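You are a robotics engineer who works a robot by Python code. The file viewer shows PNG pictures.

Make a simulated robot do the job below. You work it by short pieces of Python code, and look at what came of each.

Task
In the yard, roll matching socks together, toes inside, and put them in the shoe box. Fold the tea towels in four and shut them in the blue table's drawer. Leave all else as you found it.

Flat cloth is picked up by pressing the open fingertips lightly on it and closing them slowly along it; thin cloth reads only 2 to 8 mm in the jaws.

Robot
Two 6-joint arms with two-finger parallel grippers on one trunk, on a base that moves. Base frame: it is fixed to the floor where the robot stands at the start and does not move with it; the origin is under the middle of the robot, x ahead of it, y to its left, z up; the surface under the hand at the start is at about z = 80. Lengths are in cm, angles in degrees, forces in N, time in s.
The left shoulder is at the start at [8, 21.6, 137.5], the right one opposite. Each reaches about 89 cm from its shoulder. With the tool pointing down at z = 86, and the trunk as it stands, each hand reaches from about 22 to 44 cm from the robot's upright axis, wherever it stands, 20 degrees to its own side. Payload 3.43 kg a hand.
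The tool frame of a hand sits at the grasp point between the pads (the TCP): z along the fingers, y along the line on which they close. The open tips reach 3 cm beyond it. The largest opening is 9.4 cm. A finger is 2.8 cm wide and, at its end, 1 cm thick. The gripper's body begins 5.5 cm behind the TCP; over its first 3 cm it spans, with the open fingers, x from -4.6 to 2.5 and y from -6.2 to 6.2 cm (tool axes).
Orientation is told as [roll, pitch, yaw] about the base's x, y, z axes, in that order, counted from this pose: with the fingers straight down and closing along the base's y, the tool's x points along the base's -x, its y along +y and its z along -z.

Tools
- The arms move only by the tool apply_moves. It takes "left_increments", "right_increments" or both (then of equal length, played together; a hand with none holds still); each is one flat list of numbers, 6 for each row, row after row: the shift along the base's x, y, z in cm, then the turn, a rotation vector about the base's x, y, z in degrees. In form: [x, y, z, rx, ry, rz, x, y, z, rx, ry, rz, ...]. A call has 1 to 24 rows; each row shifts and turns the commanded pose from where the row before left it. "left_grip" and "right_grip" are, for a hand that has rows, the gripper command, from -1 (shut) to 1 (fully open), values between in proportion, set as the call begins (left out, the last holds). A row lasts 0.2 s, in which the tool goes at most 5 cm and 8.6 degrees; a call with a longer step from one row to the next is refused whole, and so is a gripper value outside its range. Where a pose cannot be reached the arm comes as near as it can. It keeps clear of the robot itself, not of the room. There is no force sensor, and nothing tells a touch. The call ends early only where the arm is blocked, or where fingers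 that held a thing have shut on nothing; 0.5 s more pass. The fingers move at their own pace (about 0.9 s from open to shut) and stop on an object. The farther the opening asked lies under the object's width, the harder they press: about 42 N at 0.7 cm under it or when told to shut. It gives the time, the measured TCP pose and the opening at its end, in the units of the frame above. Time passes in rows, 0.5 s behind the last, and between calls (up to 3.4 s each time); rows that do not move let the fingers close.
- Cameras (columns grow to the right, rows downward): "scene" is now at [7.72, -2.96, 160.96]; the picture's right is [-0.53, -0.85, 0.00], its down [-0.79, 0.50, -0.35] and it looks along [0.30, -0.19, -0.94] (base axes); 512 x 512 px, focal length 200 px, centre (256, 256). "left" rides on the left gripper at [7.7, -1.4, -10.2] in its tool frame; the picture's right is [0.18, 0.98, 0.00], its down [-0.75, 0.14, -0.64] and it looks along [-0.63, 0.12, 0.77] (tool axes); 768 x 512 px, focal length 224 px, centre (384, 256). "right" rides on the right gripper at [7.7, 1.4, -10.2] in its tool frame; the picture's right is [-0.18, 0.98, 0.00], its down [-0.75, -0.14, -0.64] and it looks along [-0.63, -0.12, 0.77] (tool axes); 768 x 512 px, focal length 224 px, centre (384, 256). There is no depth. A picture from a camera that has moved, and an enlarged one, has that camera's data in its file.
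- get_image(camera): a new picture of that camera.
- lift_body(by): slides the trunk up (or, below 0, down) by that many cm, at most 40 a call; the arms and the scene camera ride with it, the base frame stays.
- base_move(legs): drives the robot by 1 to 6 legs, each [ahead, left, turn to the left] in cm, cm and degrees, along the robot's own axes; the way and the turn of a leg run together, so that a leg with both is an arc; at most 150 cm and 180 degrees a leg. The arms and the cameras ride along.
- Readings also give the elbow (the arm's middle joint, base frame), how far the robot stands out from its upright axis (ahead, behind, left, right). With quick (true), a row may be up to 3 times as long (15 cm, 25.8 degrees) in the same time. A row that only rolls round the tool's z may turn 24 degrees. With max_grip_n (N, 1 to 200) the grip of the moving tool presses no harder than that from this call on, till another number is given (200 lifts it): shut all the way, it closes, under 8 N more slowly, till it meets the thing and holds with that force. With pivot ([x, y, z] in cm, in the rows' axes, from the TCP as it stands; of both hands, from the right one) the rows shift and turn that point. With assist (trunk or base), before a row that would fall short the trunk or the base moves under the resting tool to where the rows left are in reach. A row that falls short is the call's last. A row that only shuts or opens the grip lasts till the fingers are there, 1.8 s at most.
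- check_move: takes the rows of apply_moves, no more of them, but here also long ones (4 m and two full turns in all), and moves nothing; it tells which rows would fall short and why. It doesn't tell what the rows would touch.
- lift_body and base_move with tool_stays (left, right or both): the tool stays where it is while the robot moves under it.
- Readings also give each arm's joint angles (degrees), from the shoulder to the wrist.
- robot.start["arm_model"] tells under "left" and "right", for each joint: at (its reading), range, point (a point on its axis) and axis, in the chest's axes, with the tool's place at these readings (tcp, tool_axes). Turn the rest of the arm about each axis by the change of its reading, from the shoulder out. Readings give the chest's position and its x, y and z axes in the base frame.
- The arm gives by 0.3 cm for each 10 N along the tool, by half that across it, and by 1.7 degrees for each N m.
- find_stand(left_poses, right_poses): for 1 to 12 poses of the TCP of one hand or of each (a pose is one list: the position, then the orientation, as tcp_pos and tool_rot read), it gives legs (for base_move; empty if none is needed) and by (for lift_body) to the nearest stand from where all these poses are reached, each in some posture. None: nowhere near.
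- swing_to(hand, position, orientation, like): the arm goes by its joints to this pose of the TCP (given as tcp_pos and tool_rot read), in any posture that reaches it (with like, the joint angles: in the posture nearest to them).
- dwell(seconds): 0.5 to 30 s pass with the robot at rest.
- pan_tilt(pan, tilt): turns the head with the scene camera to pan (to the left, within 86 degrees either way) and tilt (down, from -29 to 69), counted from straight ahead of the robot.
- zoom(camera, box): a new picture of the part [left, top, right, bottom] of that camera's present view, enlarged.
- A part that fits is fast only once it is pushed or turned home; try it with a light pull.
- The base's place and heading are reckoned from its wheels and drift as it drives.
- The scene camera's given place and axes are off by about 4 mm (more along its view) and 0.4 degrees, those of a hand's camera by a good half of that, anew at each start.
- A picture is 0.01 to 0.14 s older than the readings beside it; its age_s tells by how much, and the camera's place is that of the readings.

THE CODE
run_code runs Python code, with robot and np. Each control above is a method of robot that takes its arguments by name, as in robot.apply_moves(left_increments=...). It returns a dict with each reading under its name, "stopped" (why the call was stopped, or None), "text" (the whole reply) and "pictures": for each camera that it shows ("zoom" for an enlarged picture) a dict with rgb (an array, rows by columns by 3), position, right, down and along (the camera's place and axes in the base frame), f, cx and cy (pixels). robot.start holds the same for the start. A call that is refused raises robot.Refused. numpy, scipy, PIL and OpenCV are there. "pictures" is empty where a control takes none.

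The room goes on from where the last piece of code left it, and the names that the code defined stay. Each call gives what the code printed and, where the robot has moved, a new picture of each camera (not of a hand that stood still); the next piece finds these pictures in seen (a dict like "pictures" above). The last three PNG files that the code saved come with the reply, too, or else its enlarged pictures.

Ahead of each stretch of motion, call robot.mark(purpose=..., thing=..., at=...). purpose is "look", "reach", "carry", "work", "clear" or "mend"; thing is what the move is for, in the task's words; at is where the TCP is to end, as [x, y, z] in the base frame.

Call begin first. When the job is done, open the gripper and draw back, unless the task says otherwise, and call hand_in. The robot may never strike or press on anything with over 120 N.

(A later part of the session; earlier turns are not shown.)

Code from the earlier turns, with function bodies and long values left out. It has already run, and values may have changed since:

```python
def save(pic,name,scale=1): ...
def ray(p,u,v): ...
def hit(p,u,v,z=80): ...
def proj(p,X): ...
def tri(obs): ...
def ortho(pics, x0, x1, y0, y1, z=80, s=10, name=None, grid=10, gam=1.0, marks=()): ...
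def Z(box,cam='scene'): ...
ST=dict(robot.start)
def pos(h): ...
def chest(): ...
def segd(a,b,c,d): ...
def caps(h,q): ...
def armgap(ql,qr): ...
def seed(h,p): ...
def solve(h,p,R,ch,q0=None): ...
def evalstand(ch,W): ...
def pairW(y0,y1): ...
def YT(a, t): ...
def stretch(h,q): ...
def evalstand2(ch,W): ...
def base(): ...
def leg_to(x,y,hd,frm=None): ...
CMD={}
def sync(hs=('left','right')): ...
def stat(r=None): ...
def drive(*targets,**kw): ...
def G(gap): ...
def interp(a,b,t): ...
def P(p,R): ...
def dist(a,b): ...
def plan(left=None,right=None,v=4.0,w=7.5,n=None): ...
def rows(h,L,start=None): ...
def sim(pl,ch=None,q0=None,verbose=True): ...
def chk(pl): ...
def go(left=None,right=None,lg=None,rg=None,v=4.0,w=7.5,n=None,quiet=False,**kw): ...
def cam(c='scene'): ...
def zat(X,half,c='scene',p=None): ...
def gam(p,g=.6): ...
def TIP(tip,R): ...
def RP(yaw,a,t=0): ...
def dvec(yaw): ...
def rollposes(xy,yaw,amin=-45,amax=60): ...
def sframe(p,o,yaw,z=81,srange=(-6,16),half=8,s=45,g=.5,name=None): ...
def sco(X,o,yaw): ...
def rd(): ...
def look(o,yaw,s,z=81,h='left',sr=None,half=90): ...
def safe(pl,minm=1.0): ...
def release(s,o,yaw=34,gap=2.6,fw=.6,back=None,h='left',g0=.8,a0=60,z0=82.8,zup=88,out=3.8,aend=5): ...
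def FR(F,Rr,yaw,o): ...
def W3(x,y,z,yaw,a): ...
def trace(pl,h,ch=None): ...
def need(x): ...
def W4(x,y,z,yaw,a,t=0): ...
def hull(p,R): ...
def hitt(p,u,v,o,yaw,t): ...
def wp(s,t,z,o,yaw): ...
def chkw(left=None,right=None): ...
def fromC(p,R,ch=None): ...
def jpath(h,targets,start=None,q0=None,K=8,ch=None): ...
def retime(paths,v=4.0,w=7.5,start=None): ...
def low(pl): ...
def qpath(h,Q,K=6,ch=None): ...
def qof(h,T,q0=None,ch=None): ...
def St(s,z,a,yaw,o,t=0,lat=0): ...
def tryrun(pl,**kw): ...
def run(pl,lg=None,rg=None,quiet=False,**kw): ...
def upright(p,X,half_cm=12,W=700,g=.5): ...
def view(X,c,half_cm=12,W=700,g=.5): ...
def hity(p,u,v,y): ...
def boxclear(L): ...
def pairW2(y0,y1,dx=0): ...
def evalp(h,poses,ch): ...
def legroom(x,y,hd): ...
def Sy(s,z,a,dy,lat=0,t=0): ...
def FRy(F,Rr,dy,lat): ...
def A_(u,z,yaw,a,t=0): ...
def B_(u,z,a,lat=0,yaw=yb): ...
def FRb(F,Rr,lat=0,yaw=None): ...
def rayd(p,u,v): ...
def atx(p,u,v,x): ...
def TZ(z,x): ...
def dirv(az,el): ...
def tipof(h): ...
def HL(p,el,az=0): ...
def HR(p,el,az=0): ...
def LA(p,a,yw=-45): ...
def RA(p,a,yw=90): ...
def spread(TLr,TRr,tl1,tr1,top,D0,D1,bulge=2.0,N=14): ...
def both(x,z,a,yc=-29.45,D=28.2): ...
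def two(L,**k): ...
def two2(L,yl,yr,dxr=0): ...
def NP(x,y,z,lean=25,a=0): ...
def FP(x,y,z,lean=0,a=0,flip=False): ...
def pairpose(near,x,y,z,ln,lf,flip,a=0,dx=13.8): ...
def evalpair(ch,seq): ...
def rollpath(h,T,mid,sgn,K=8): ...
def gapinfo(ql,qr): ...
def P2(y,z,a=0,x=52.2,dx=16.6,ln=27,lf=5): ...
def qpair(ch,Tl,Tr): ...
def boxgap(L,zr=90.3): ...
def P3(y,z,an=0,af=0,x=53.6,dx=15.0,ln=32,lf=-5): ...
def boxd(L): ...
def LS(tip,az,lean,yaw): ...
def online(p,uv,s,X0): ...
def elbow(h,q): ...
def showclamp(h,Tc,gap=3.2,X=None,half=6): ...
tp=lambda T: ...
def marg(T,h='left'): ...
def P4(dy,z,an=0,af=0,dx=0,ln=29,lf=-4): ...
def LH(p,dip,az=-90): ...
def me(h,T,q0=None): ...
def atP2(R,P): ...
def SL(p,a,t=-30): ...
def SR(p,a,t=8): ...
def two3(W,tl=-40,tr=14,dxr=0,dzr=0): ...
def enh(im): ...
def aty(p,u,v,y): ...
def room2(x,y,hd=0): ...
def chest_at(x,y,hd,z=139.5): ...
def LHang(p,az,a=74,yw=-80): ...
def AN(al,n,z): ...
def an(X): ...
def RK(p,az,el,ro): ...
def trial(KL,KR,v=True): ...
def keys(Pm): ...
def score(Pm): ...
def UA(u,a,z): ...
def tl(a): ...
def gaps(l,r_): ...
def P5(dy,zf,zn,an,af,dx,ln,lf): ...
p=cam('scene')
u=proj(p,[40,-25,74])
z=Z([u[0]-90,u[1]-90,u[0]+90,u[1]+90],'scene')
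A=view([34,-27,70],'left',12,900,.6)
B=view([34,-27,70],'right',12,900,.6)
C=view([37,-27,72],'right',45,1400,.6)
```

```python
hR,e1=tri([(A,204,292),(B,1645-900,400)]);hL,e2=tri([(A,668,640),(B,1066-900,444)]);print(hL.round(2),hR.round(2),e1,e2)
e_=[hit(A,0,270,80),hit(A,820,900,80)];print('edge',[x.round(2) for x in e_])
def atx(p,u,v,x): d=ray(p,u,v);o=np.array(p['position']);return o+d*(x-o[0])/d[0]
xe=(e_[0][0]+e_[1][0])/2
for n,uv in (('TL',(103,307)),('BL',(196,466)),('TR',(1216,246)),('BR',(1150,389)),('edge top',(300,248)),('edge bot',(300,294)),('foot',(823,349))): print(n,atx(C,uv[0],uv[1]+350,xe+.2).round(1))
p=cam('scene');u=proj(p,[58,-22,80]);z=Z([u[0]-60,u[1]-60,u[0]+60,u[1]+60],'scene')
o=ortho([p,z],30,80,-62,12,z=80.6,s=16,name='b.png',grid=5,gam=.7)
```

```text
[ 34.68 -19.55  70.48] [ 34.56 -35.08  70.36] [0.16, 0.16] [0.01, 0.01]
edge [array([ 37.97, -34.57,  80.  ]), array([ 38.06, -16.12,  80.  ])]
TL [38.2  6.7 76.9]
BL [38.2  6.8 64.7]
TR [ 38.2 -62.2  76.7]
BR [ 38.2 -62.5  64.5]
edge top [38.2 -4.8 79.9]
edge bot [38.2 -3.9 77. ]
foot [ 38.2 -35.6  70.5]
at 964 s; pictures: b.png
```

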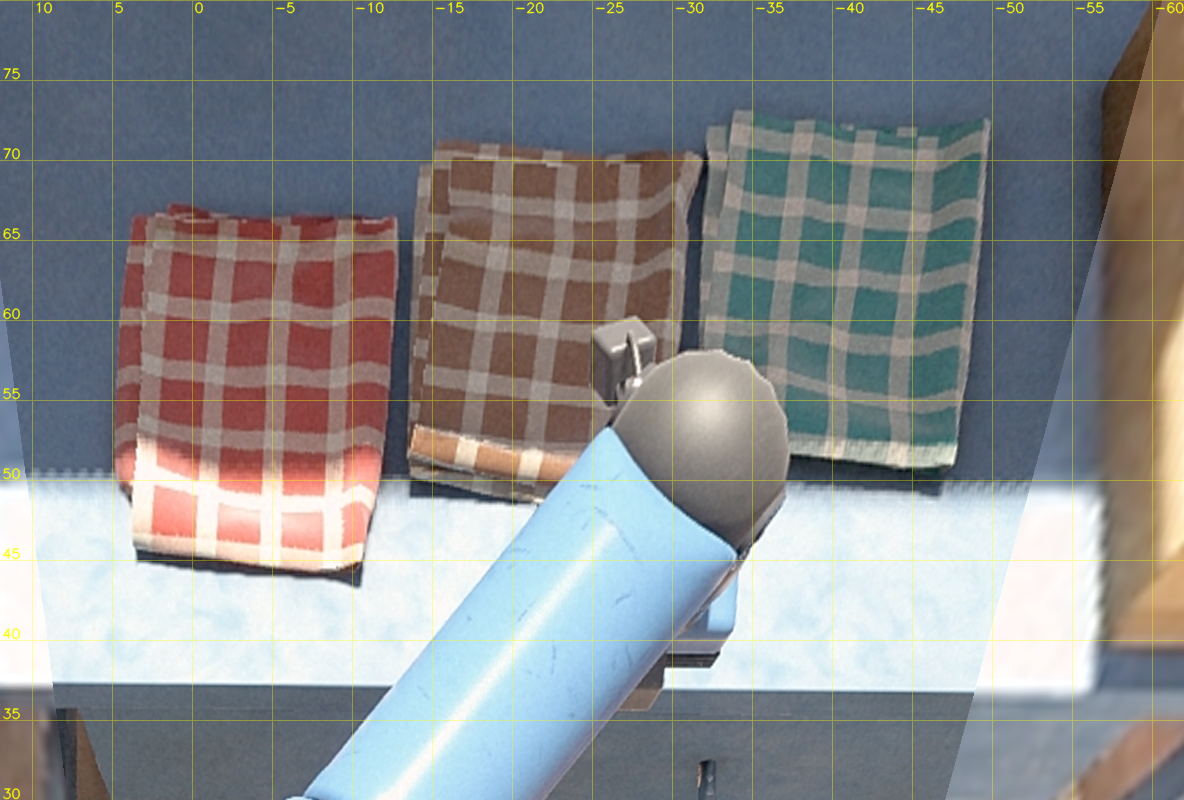

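```python
ch=chest()
def HB(x,lean,back=0,y=-29.5,z=70.4):
    R=RA([0,0,0],lean)[1];return TIP(np.array([x,y,z])+(1.8-back)*R[:,2],R)
print(HB(34.45,38)[1].round(2),HB(34.45,38)[0])
for x,ln in((34.45,38),(25,36),(15,33),(8,30),(4,28),(0,26),(-4,24)): print(x,me('right',HB(x,ln),np.array([-10,10,90,0,-60,-70.])))
PL=LA([14,17,104],8,-90);print(me('left',PL,np.array([-10,10,90,0,-90,-90.])))
Ll,_=jpath('left',[LA([27,-9,95],10,-150),PL],K=8);Lr,_=jpath('right',[HB(34.45,38,6)],K=16)
pl=retime({'left':Ll,'right':Lr},v=4.2,w=8.3);sim(pl);r=chk(pl)
for i in range(0,len(pl['left']),2): print(pl['left'][i][0].round(0),pl['right'][i][0].round(0),round(hull(*pl['right'][i])[:,0].max(),1))
```

```text
[[-0.   -0.79  0.62]
 [-1.    0.    0.  ]
 [-0.   -0.62 -0.79]] [ 33.71120623 -29.5         71.3456129 ]
34.45 (0.0, array([ -4.,  10.,  54.,  -5., -27., -83.]))
25 (0.0, array([ -5.,  -6.,  74.,  -5., -33., -82.]))
15 (0.0, array([ -7., -20.,  87.,  -7., -35., -79.]))
8 (0.0, array([-10., -28.,  94.,  -9., -36., -74.]))
4 (0.0, array([-14., -33.,  96., -11., -37., -70.]))
0 (0.0, array([-20., -38.,  99., -14., -37., -61.]))
-4 (0.0, array([-37., -42., 100., -22., -41., -39.]))
(13.4, array([  13.,    5.,  145.,    3., -115., -100.]))
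unreached left [ 13.6  17.  107. ] err 13.4 [  13.    5.  145.    3. -115. -100.]
sim rows 16 {'left': 'err 13.4 margin 0 step 9 q [  13    5  145    3 -115 -100]', 'right': 'err 0.0 margin 27 step 9 q [ -4   0  77  -4 -39 -84]'} armgap 7.0
check: left hand would fall short: row 14, 15, 16 (row 14: joint 5 at its end (1 is at the shoulder); short by 3.1 cm and 7.0 degrees; the last pose is in reach with the trunk moved by 10.0 cm; with assist the robot looks for a place from which the rows are in reach)
[ 34. -22.  91.] [ 16. -24.  88.] 18.0
[ 32. -17.  94.] [ 19. -24.  86.] 22.0
[ 28. -11.  97.] [ 22. -25.  83.] 25.3
[ 27.  -5. 100.] [ 24. -26.  81.] 27.5
[ 28.   2. 103.] [ 26. -27.  80.] 29.1
[ 26.  10. 107.] [ 28. -28.  78.] 30.3
[ 23.  16. 111.] [ 29. -29.  77.] 31.2
[ 17.  17. 108.] [ 30. -29.  76.] 31.4
at 964 s; pictures: scene
```

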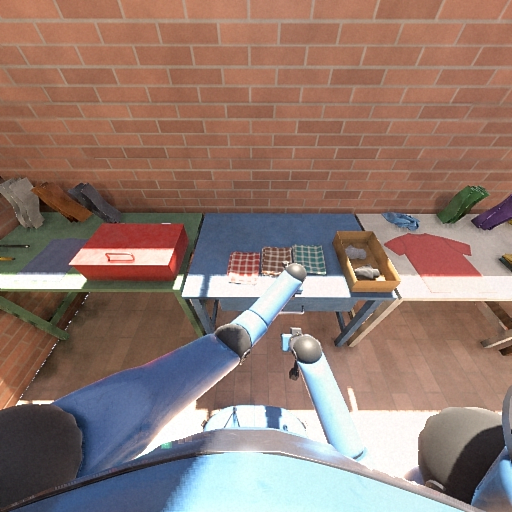

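```python
PL=LA([32,10,97],8,-90);print(me('left',PL,np.array([-10,10,90,0,-90,-90.])))
Ll,_=jpath('left',[PL],K=16);Lr,_=jpath('right',[HB(34.45,38,5)],K=16)
pl=retime({'left':Ll,'right':Lr},v=4.2,w=8.3);sim(pl);r=chk(pl);print(low(pl))
if 'every row' in r['text']:
    robot.mark(purpose='reach',thing="blue table's drawer (handle)",at=[33.7,-29.5,71.3])
    run(pl,lg=4,rg=3.2)
    B=view([34.5,-27,71],'right',9,900,.6);save(B,'a.png')
```

```text
(0.0, array([  -1.,   19.,  102.,   -0., -114.,  -88.]))
sim rows 12 {'left': 'err 0.0 margin 1 step 4 q [  -1   19  102    0 -114  -88]', 'right': 'err 0.0 margin 27 step 9 q [ -4   1  74  -4 -37 -84]'} armgap 7.9
check: every row is in reach
{'left': (np.float64(94.7), np.float64(87.6)), 'right': (np.float64(75.8), np.float64(72.9))}
t=967.8 base [-23.44, -9.63, -0.3] chestz 139.5
 l [31.71, 10.04, 99.94] [8.2, 0.0, -90.0] gap 3.98 q [-1, 19, 103, 0, -114, -88]
 r [30.7, -29.4, 75.25] [-37.9, -0.1, 90.0] gap 3.17 q [-4, 1, 74, -4, -37, -84]
at 968 s; pictures: scene, right, left, a.png
```

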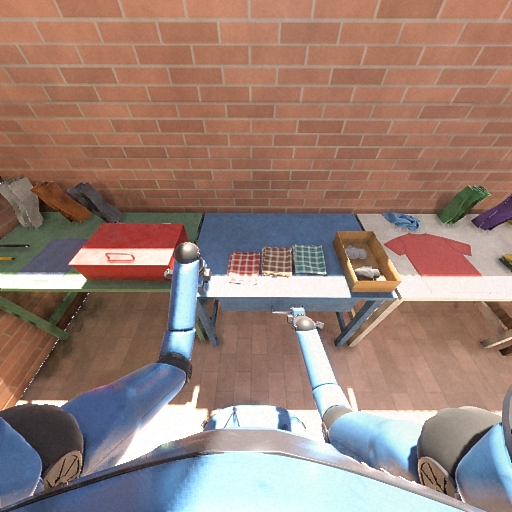

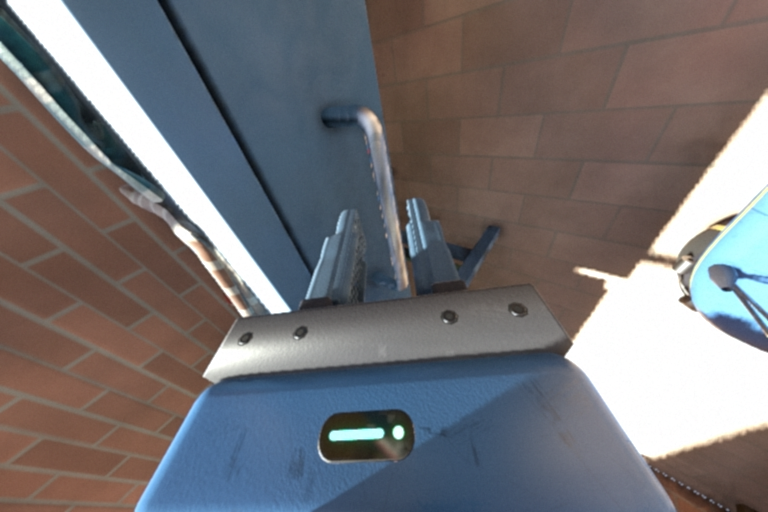

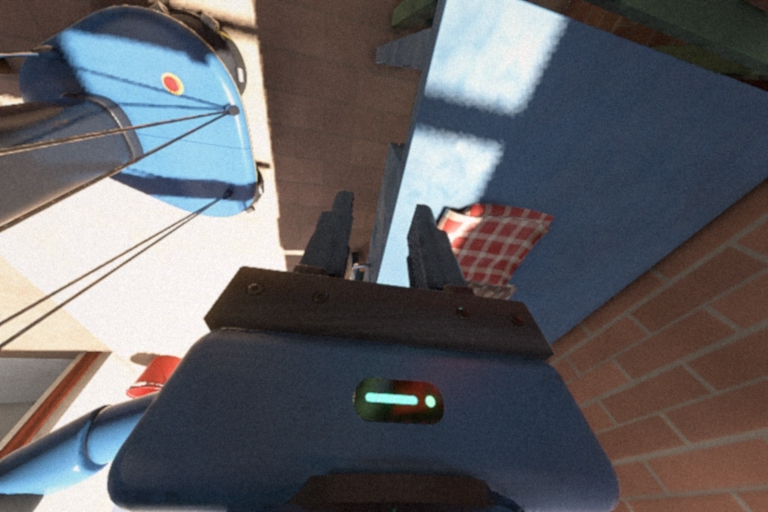

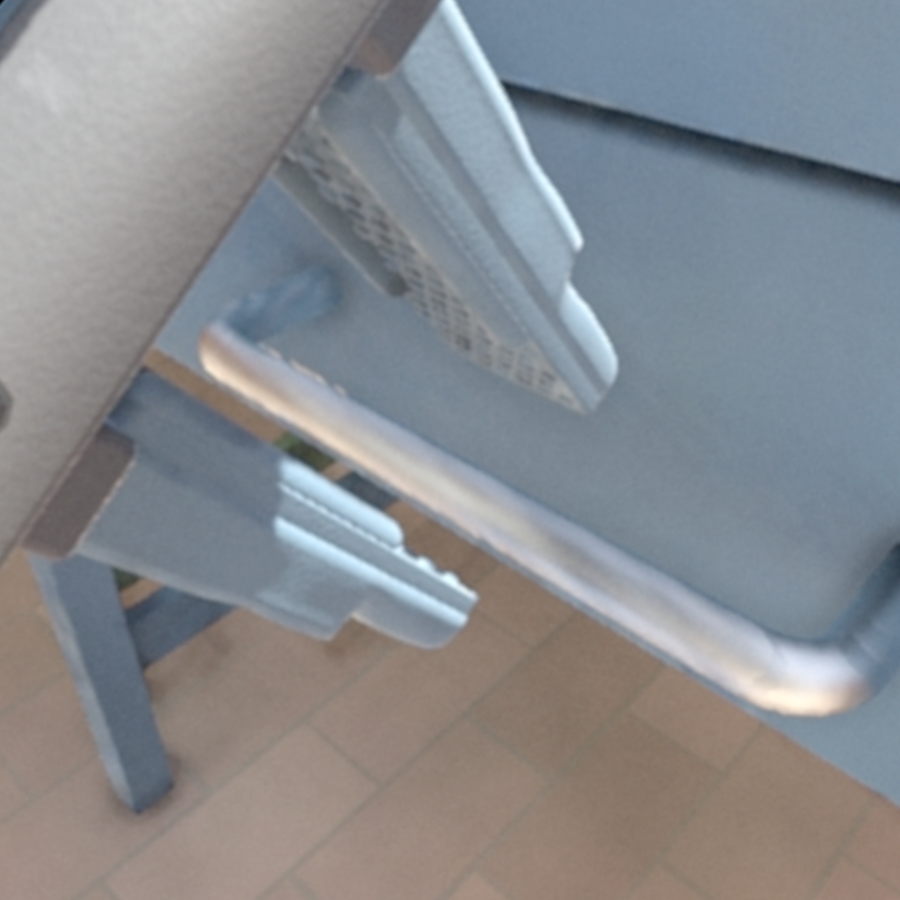

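```python
print([np.round(proj(B,[34.45,y,70.4])) for y in(-21,-25,-29.5,-33.5)])
pl_=cam('left');pr_=cam('right')
z1=Z([0,0,384,256],'left');save(gam(z1,.7),'a.png',1.5)
z2=Z([0,170,384,426],'left');save(gam(z2,.7),'b.png',1.5)
z3=Z([190,390,320,450],'scene');save(gam(z3,.8),'c.png',1.5);print(z3['rgb'].shape)
```

```text
[array([262., 369.]), array([379., 436.]), array([546., 530.]), array([737., 638.])]
(512, 512, 3)
at 968 s; pictures: a.png, b.png, c.png
```

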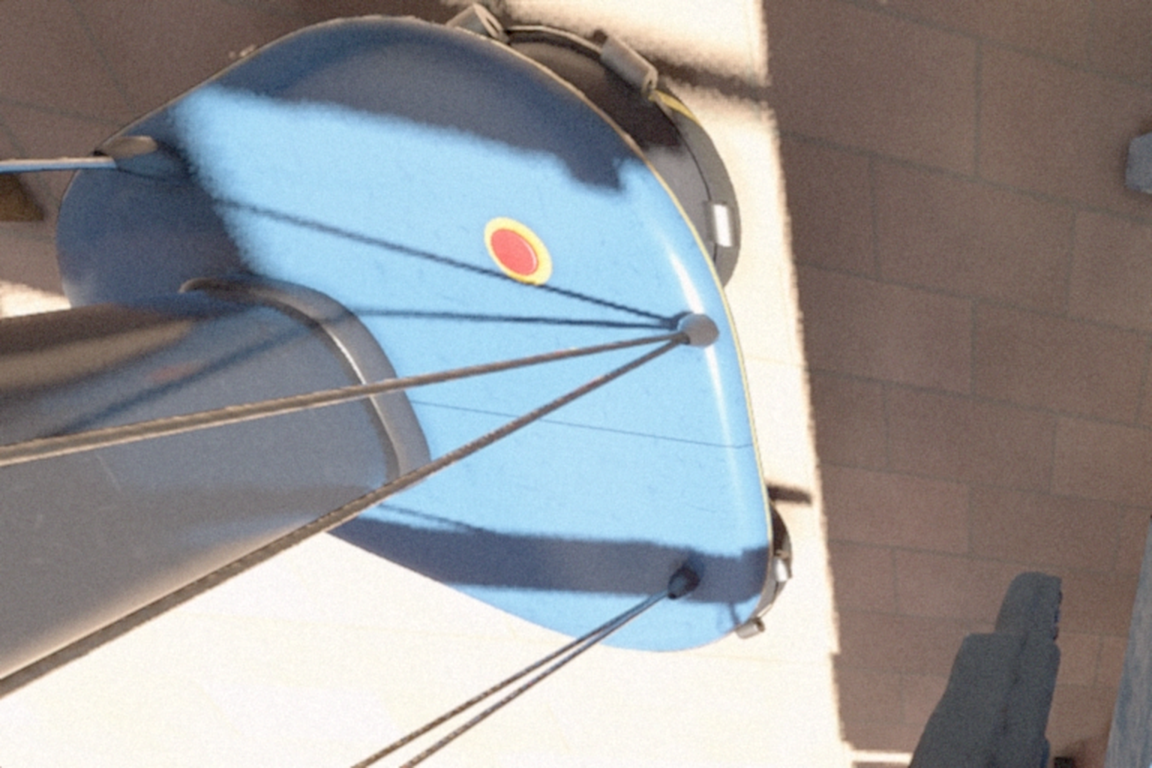

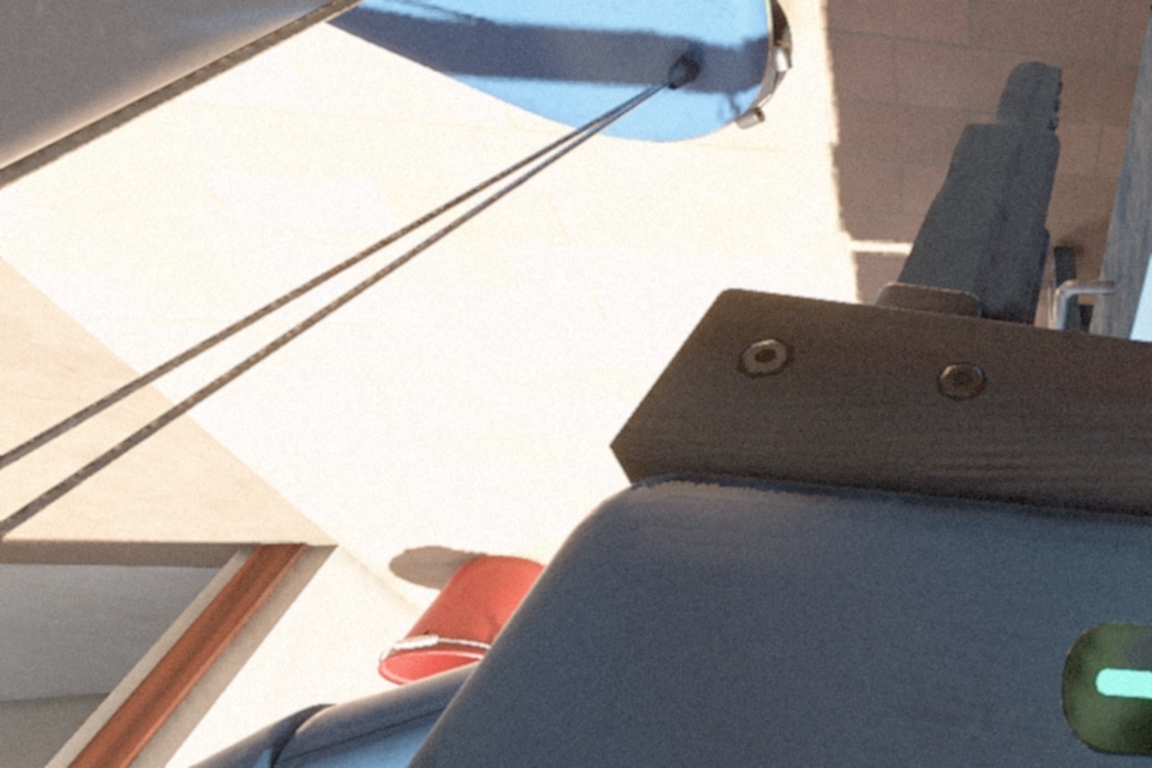

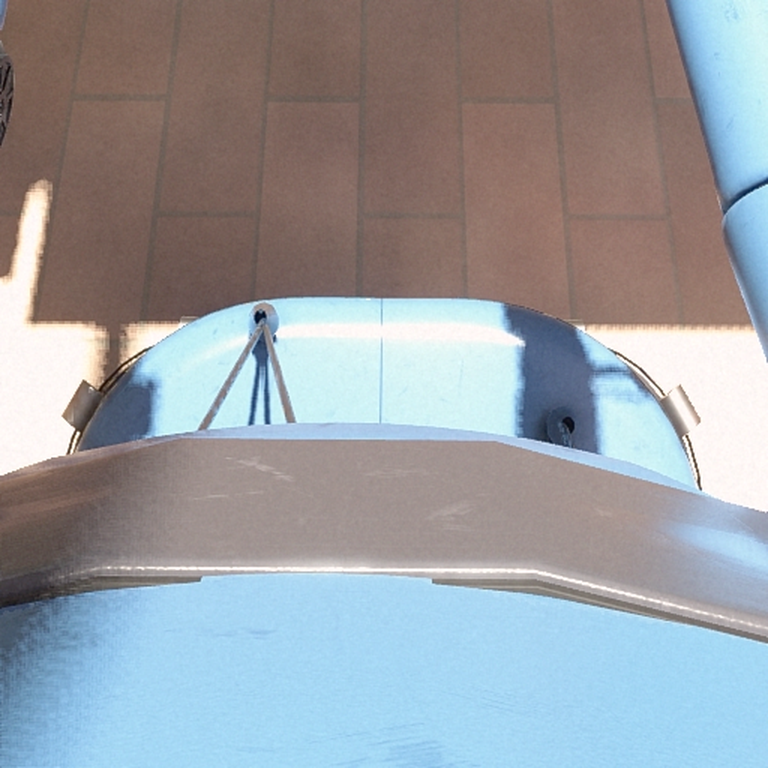

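```python
def plane(p,a,b): n=np.cross(ray(p,*a),ray(p,*b));n/=np.linalg.norm(n);return n,n@np.array(p['position'])
bx=np.array([*base()[:2],0])
k=1.5
X1,e=tri([(z1,697/k,329/k),(z3,262/k,317/k)]);print('anchor L',(X1-bx).round(1),e)
X2,e=tri([(z1,683/k,581/k),(z3,563/k,425/k)]);print('anchor R',(X2-bx).round(1),e)
for a,b in (((0,455),(203,428)),((0,688),(292,421))):
    n1,d1=plane(z1,(680/k,340/k),(a[0]/k,a[1]/k));n2,d2=plane(z3,(262/k,322/k),(b[0]/k,b[1]/k))
    print([ (np.linalg.solve(np.array([n1,n2,[0,0,1]]),[d1,d2,zz])-bx).round(1) for zz in(30,50,64.5,77)])
# column front edge, assuming it lies near the robot's middle plane
for uv in((390,500),(200,590),(0,675)):
    d=ray(z1,uv[0]/k,uv[1]/k);o=np.array(z1['position']);print((o+d*(bx[1]-6-o[1])/d[1]-bx).round(1))
```

```text
anchor L [22.1 10.8 28.6] [0.44, 0.44]
anchor R [ 14.5 -16.3  28.1] [0.46, 0.46]
[array([22.9, 10.1, 30. ]), array([17.9, 10.5, 50. ]), array([14.3, 10.8, 64.5]), array([11.2, 11.1, 77. ])]
[array([30.4, 15.1, 30. ]), array([24.8, 11.6, 50. ]), array([20.8,  9. , 64.5]), array([17.3,  6.8, 77. ])]
[-3.4 -6.  37.9]
[-4.1 -6.  56.1]
[-5.3 -6.  67.3]
at 968 s; pictures: none, as the robot has not moved
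```

```python
go(right=[HB(34.45,38)],v=2.5,quiet=True)
go(right=[HB(34.45,38)],rg=0,n=[3],max_grip_n=18)
print('off',(pos('right')-CMD['right'][0]).round(2))
if 0.7<ST['right_finger_gap']<1.8:
    robot.mark(purpose='work',thing="blue table's drawer (pull open)",at=[14,-29.4,71.4])
    go(right=[HB(33.2,38),HB(31.2,37.5)],v=1.0)
    print('off',(pos('right')-CMD['right'][0]).round(2))
    B=view([32,-27,71],'right',9,900,.6);save(B,'a.png')
```

```text
t=971.0 base [-23.44, -9.63, -0.3] chestz 139.5
 l [31.72, 10.02, 99.94] [8.2, 0.0, -90.1] gap 3.98 q [-1, 19, 103, 0, -114, -88]
 r [33.71, -29.38, 71.25] [-38.2, 0.3, 89.9] gap 1.19 q [-4, 10, 55, -6, -26, -82]
off [-0.    0.12 -0.1 ]
t=972.3 base [-23.44, -9.62, -0.3] chestz 139.5
 l [31.73, 10.06, 99.93] [8.2, 0.0, -90.0] gap 3.98 q [-1, 19, 103, 0, -114, -88]
 r [30.61, -29.36, 71.27] [-37.7, 0.3, 89.9] gap 1.19 q [-4, 4, 62, -6, -29, -82]
off [ 0.14  0.14 -0.08]
at 972 s; pictures: scene, right, a.png
```

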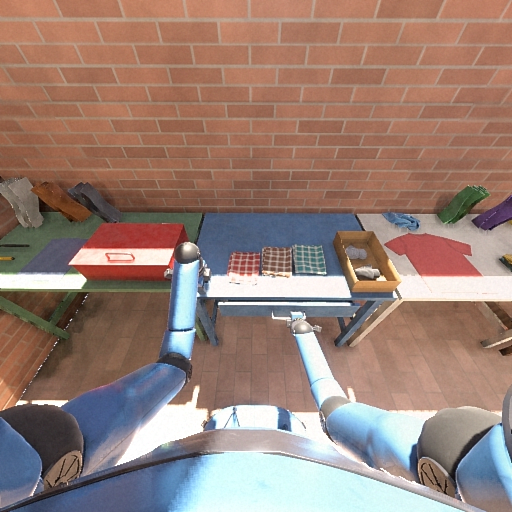

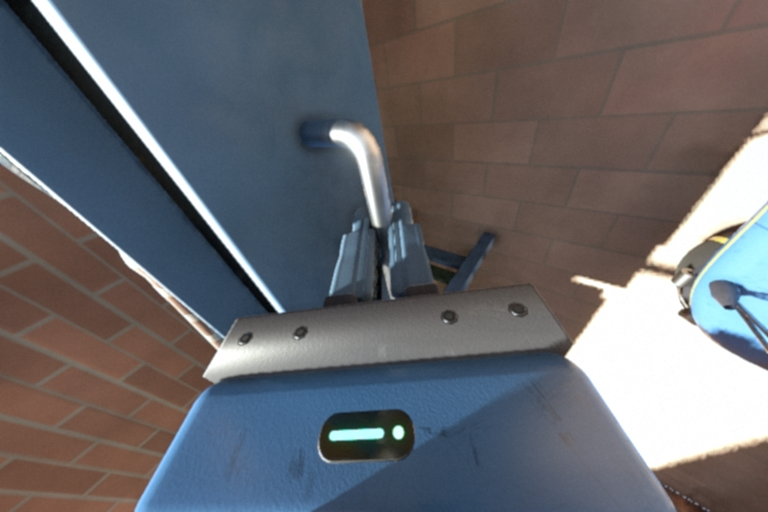

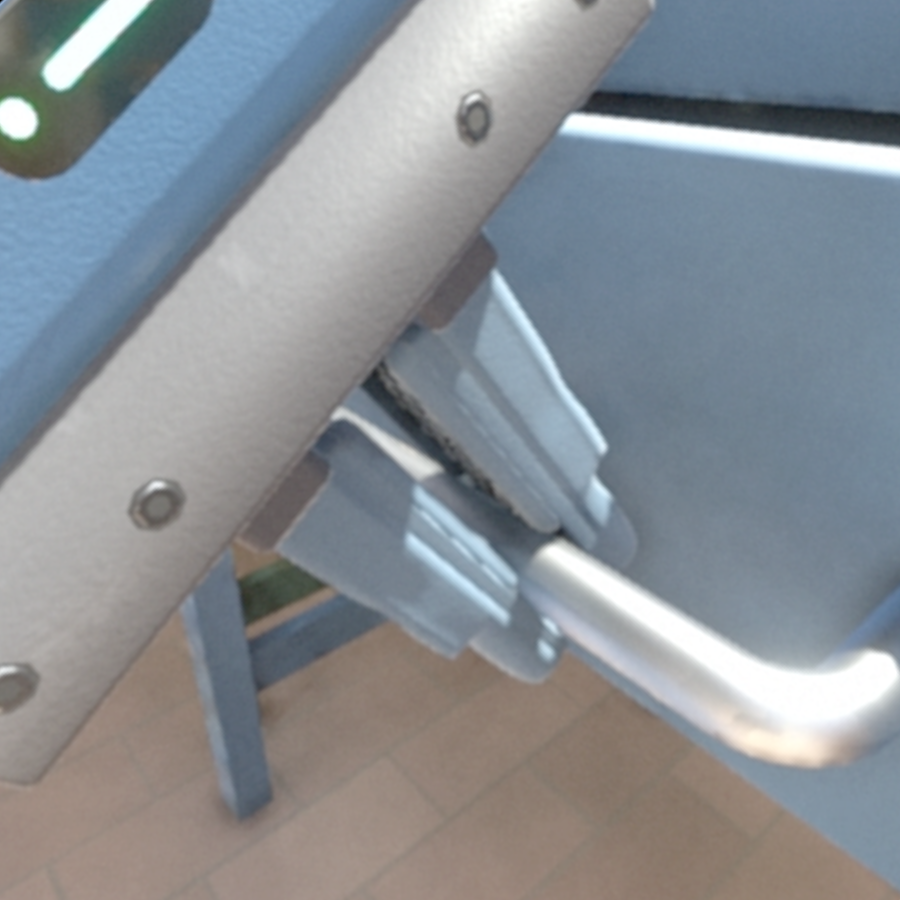

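```python
go(right=[HB(15,35,y=-29.35)],v=2.3)
print('off',(pos('right')-CMD['right'][0]).round(2))
p=cam('scene');u=proj(p,[30,-27,72]);z=Z([u[0]-85,u[1]-85,u[0]+85,u[1]+85],'scene');save(gam(z,.6),'a.png',2)
B=view([45,-15,70],'right',30,1000,.45);save(B,'b.png')
```

```text
t=974.3 base [-23.45, -9.62, -0.3] chestz 139.5
 l [31.66, 10.03, 99.96] [8.2, 0.0, -90.1] gap 3.98 q [-1, 19, 103, 0, -114, -88]
 r [14.3, -29.28, 71.33] [-35.4, 0.3, 89.9] gap 1.19 q [-8, -20, 86, -10, -32, -75]
off [-0.01  0.07 -0.05]
at 974 s; pictures: scene, right, a.png, b.png
```

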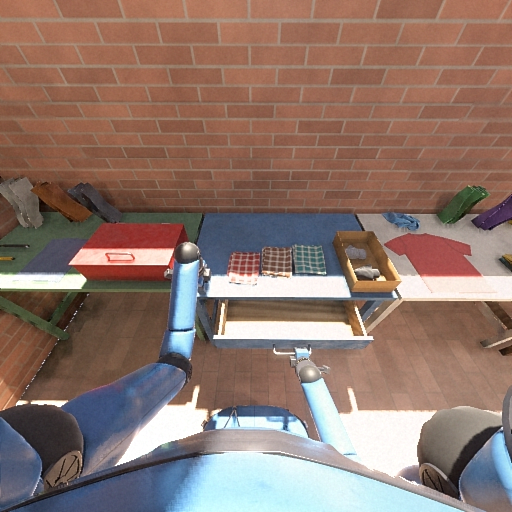

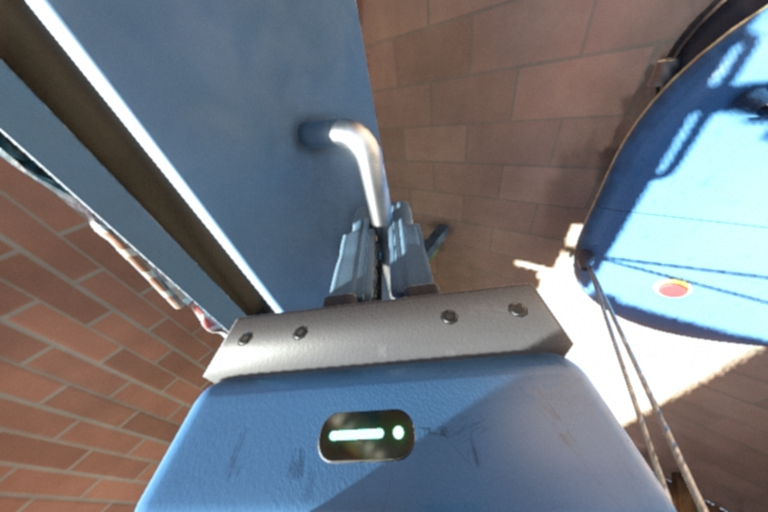

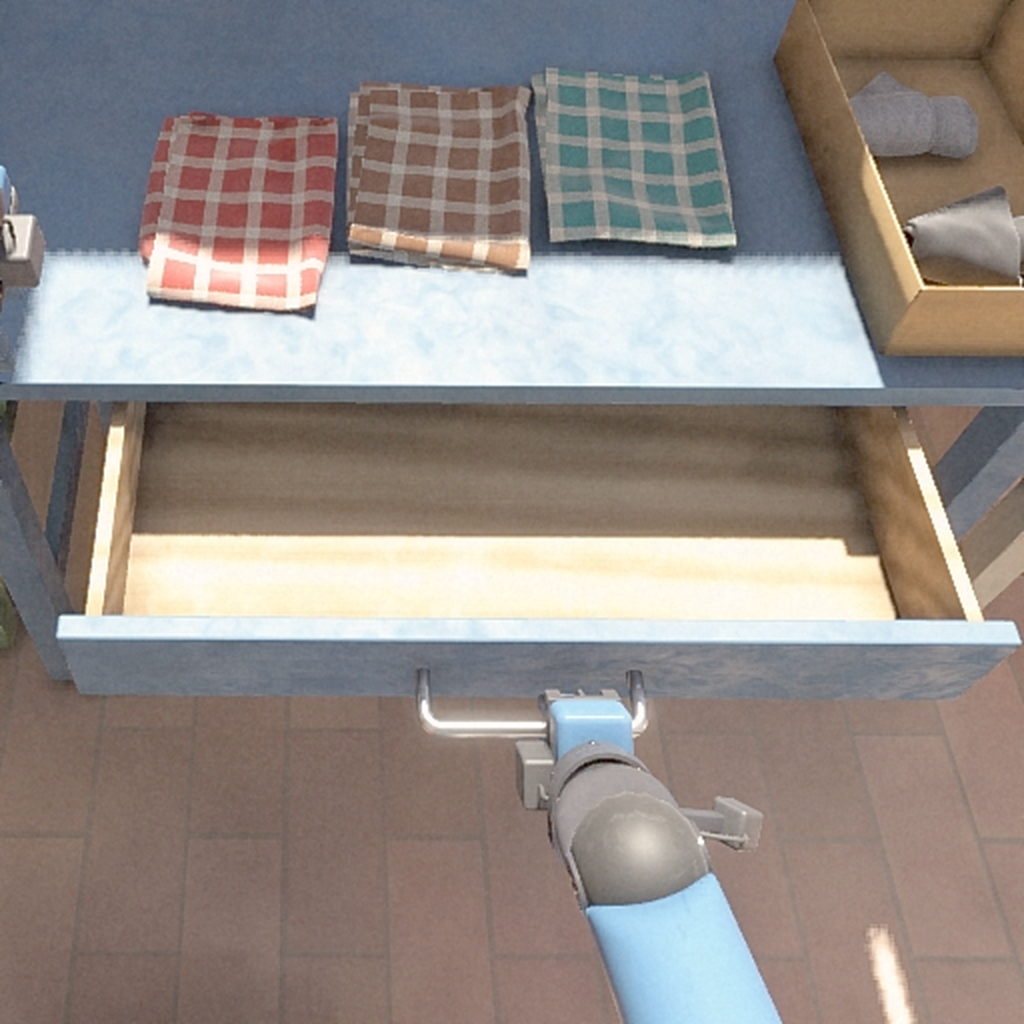

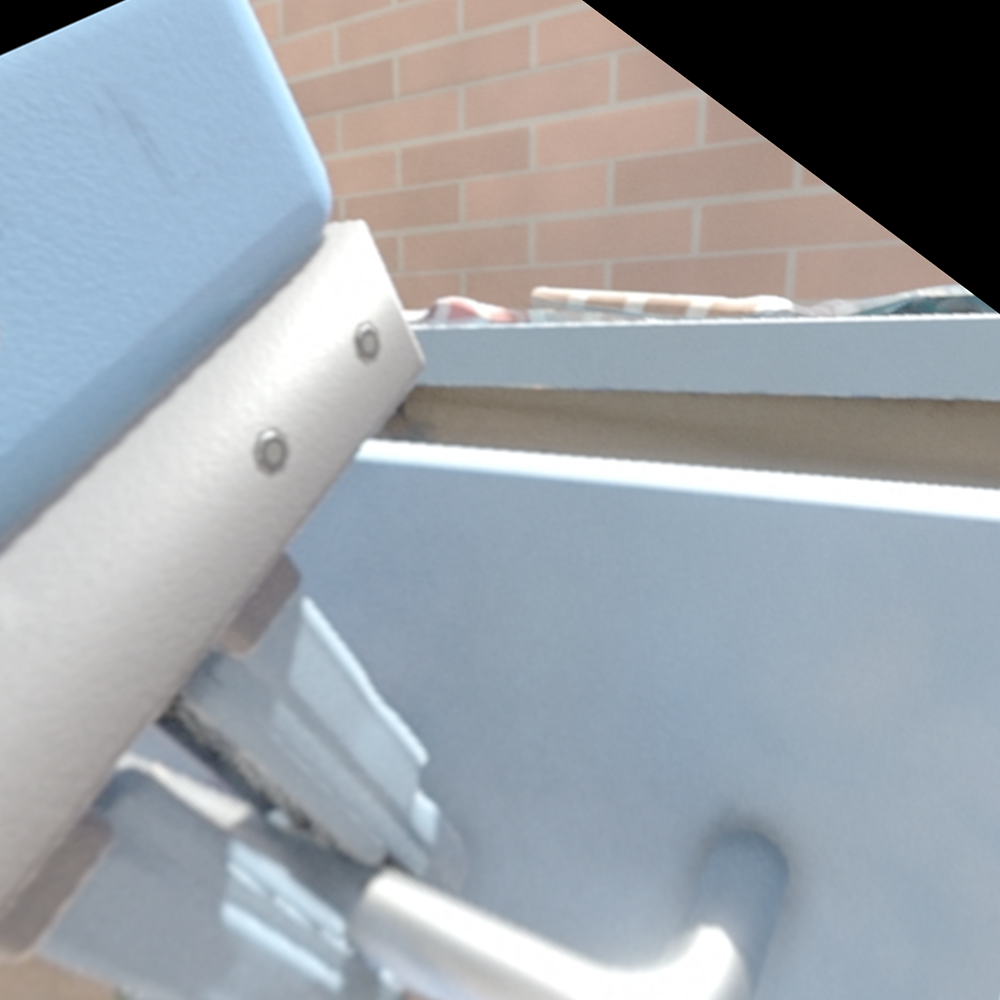

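```python
k=2
for n,uv,zz in (('front top inner L',(62,617),76.8),('front top outer L',(58,640),76.8),('front top inner R',(1012,623),76.8),('wall L top inner',(101,612),75.5),('wall L top inner far',(125,405),75.5),('wall R top inner',(966,615),75.5),('floor L',(124,612),66),('floor L far',(146,405),66),('floor R',(894,615),66),('floor R far',(838,410),66)):
    print(n,hit(z,uv[0]/k,uv[1]/k,zz).round(1))
print(aty(B,415,412,3.5).round(1) if True else '')
B2=view([50,0,74],'right',14,1100,.4);save(enh(B2['rgb']),'b.png')
A=view([30,-5,70],'left',22,1000,.6);save(A,'a.png')
```

```text
front top inner L [20.2  8.  76.8]
front top outer L [18.6  8.  76.8]
front top inner R [ 19.5 -61.2  76.8]
wall L top inner [21.   5.4 75.5]
wall L top inner far [38.3  5.3 75.5]
wall R top inner [ 20.6 -58.7  75.5]
floor L [24.6  5.2 66. ]
floor L far [43.7  5.  66. ]
floor R [ 24.1 -58.   66. ]
floor R far [ 42.9 -58.9  66. ]
[61.6  3.5 73.3]
at 974 s; pictures: b.png, a.png
```

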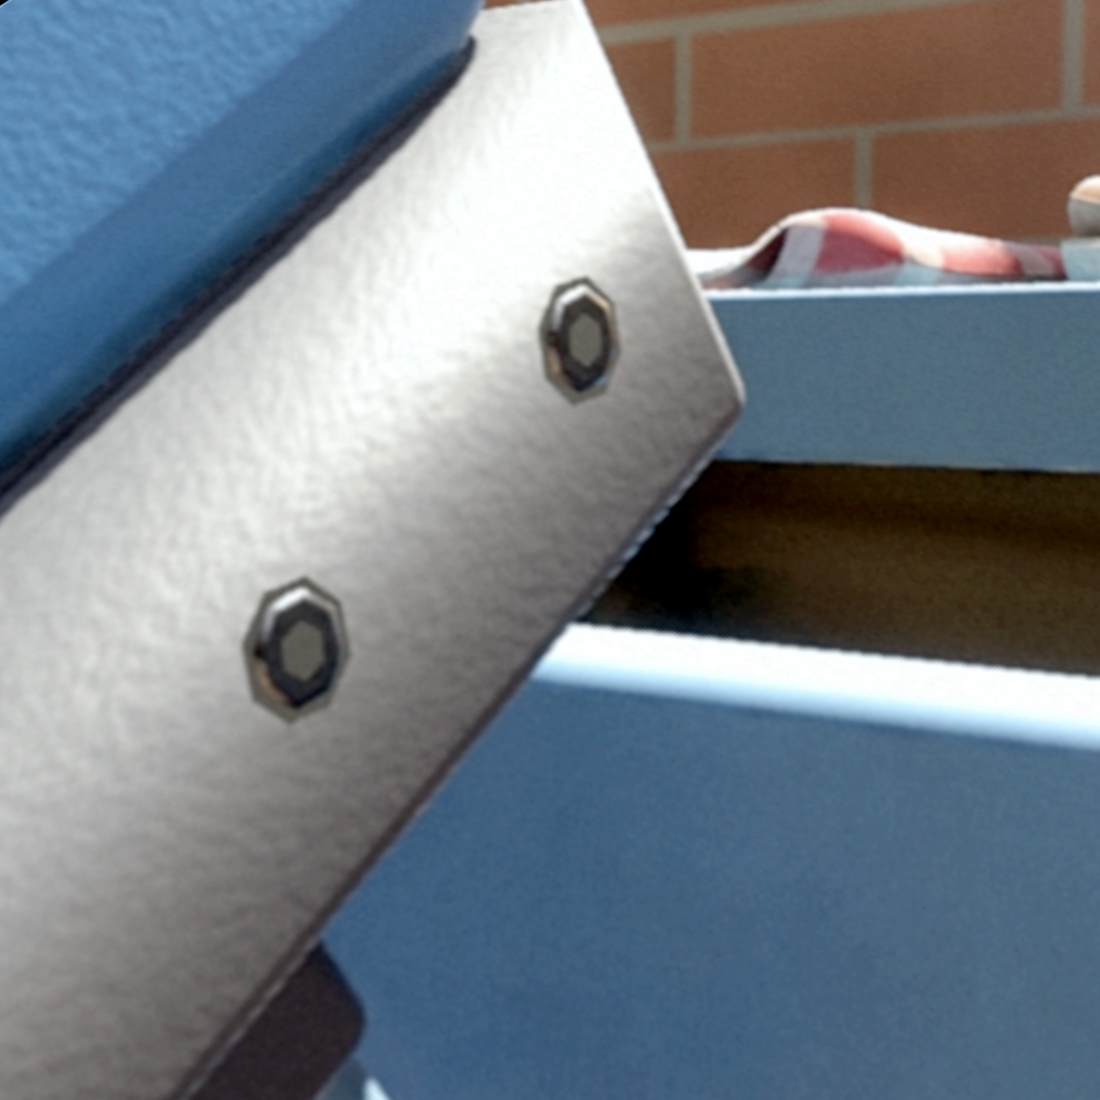

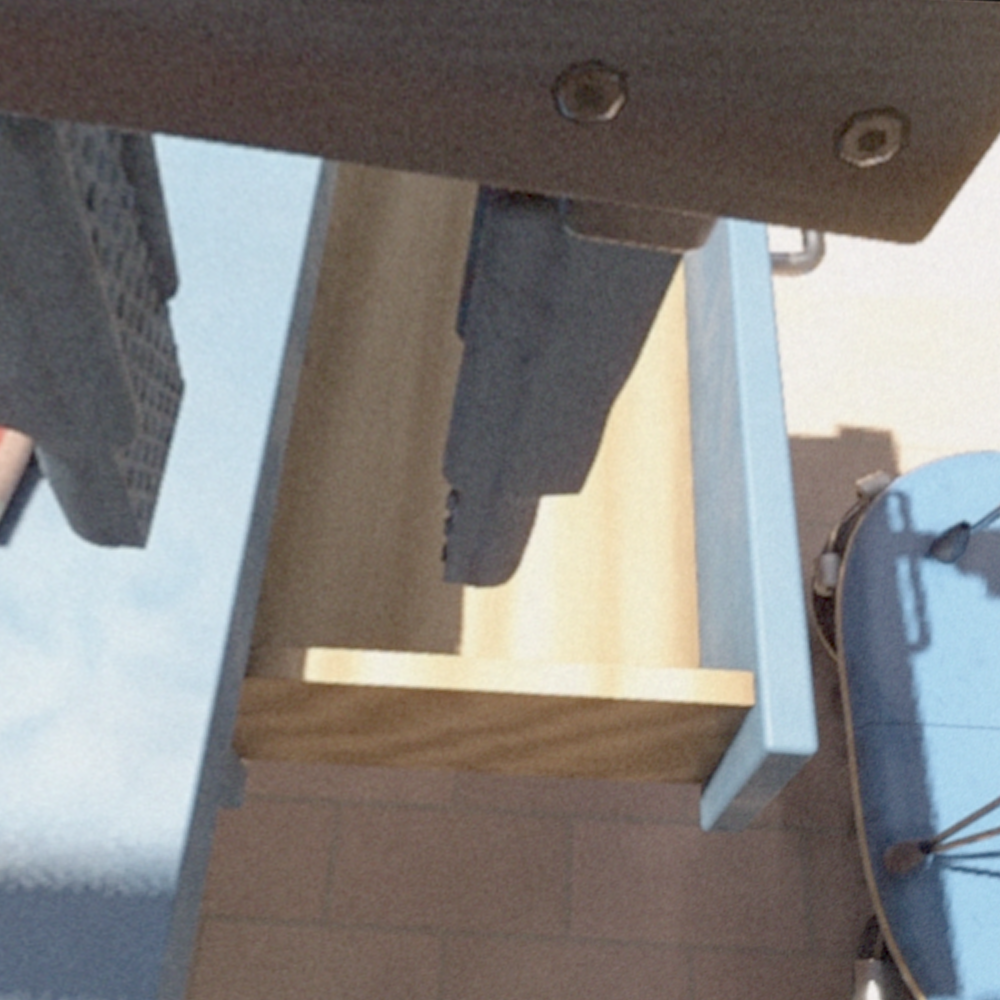

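```python
pr_=cam('right');print(pr_['position'])
B2=view([50,-22,72],'right',22,1200,.35);save(B2['rgb'][300:900],'b.png')
# floor height from the left camera: foot of the front wall's inner face (x known from its top edge)
t1=hit(A,752,600,76.8);t2=hit(A,805,600,76.8);print(t1.round(2),t2.round(2))
print(atx(A,697,600,t1[0]).round(2),atx(A,687,300,t1[0]).round(2),'wall top',atx(A,752,673,t1[0]).round(1),atx(A,752,704,t1[0]).round(1),'bottom',atx(A,706,780,t1[0]).round(1))
```

```text
[  7.28 -36.89  78.8 ]
[20.89  2.43 76.8 ] [19.06  2.33 76.8 ]
[20.89 -2.27 66.43] [ 20.89 -18.97  67.57] wall top [20.9  4.8 76. ] [20.9  5.8 75.7] bottom [20.9  5.9 66.6]
at 974 s; pictures: b.png
```

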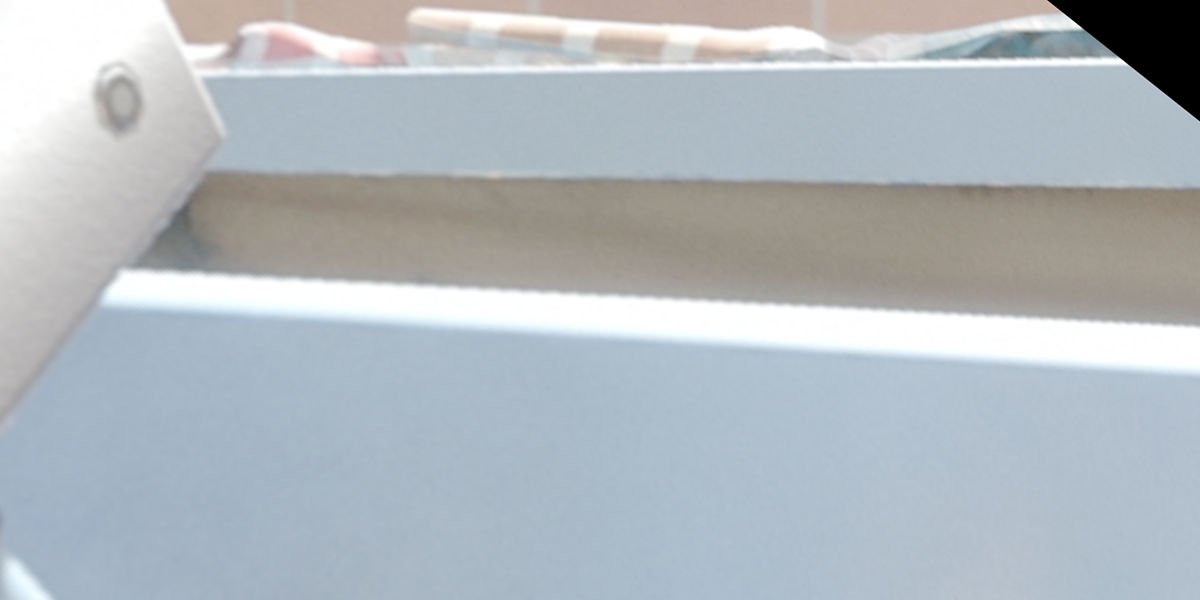

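```python
go(right=[HB(10.2,34,y=-29.3)],v=2.0,quiet=True);xb=10.2
o=pos('right')-CMD['right'][0];print(xb,o.round(2))
while xb>4.5 and o[0]<.35 and ST['right_finger_gap']<1.45:
    xb-=1.2;go(right=[HB(xb,33,y=-29.3)],v=2,quiet=True);o=pos('right')-CMD['right'][0];print(round(xb,1),o.round(2),ST['right_finger_gap'])
stat()
p=cam('scene');u=proj(p,[30,-27,72]);z=Z([u[0]-95,u[1]-95,u[0]+95,u[1]+95],'scene');save(gam(z,.6),'a.png',2)
```

```text
10.2 [ 0.07  0.03 -0.04]
9.0 [ 0.13  0.04 -0.04] 1.19
7.8 [ 0.14  0.05 -0.04] 1.19
6.6 [ 0.18  0.05 -0.03] 1.19
5.4 [ 0.13  0.06 -0.03] 1.19
4.2 [ 0.16  0.06 -0.03] 1.19
t=978.3 base [-23.44, -9.62, -0.3] chestz 139.5
 l [31.65, 10.04, 99.95] [8.2, 0.0, -90.1] gap 3.98 q [-1, 19, 103, 0, -114, -88]
 r [3.71, -29.24, 71.38] [-33.1, 0.3, 90.0] gap 1.19 q [-18, -34, 94, -20, -30, -58]
at 978 s; pictures: scene, right, a.png
```

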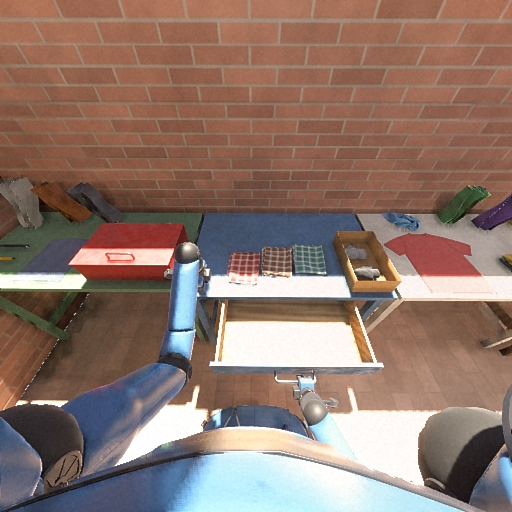

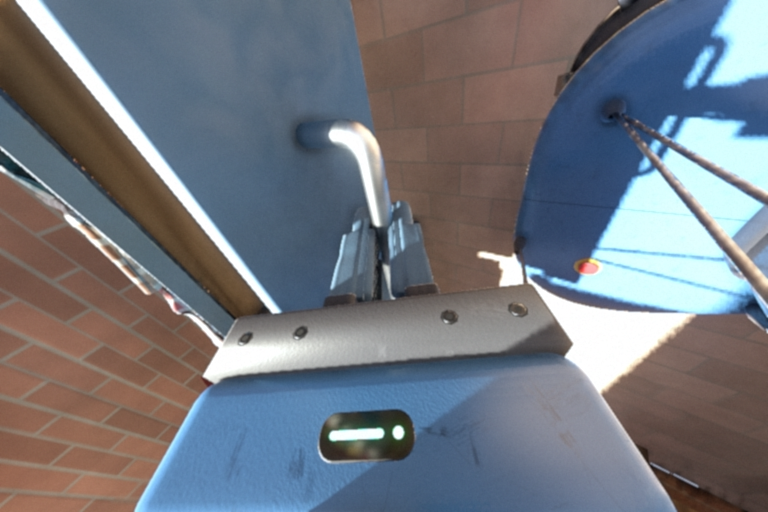

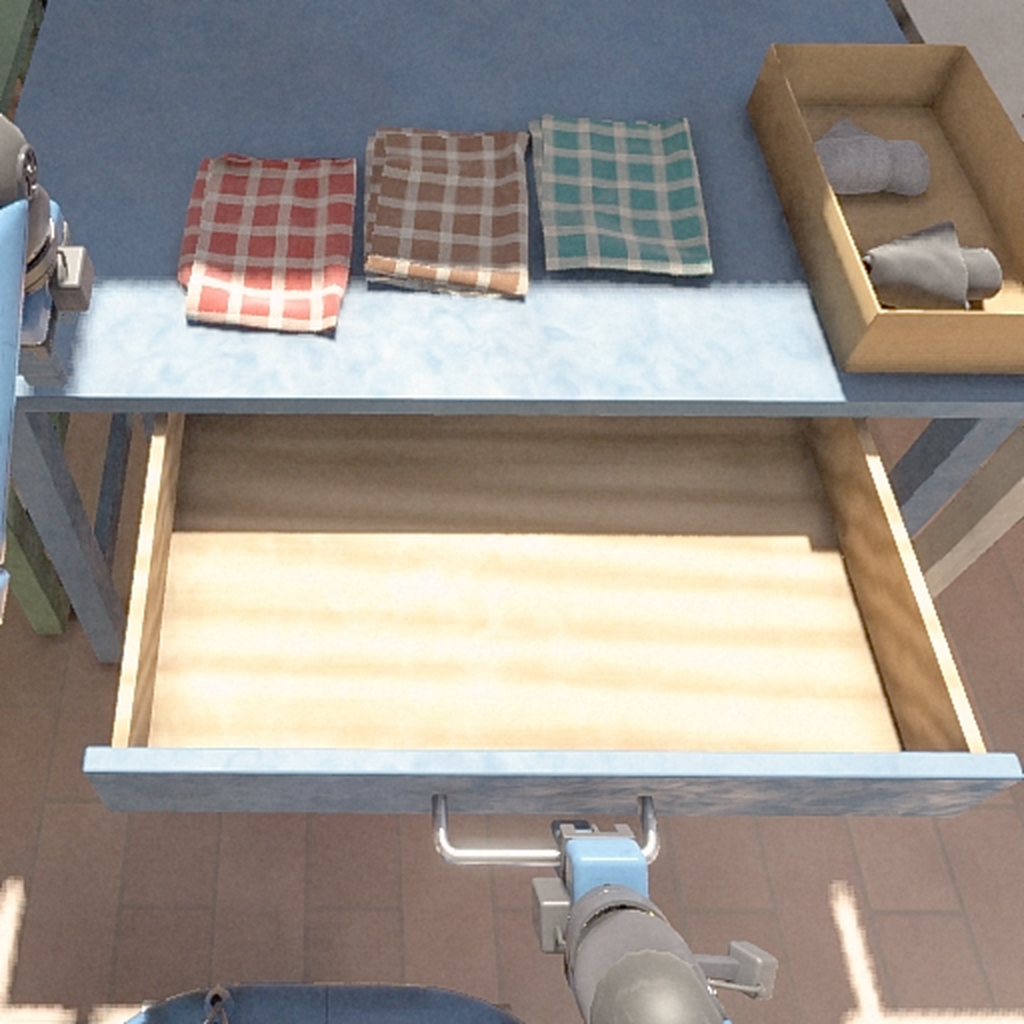

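```python
B2=view([48,-8,72],'right',18,1200,.35);save(B2['rgb'][300:900],'b.png')
s1=view([50,-22,81],'scene',30,1700,.7);save(s1['rgb'][400:1100],'a.png')
A=view([50,-4,81],'left',13,1000,.6);save(A,'c.png')
```

```text
at 978 s; pictures: b.png, a.png, c.png
```

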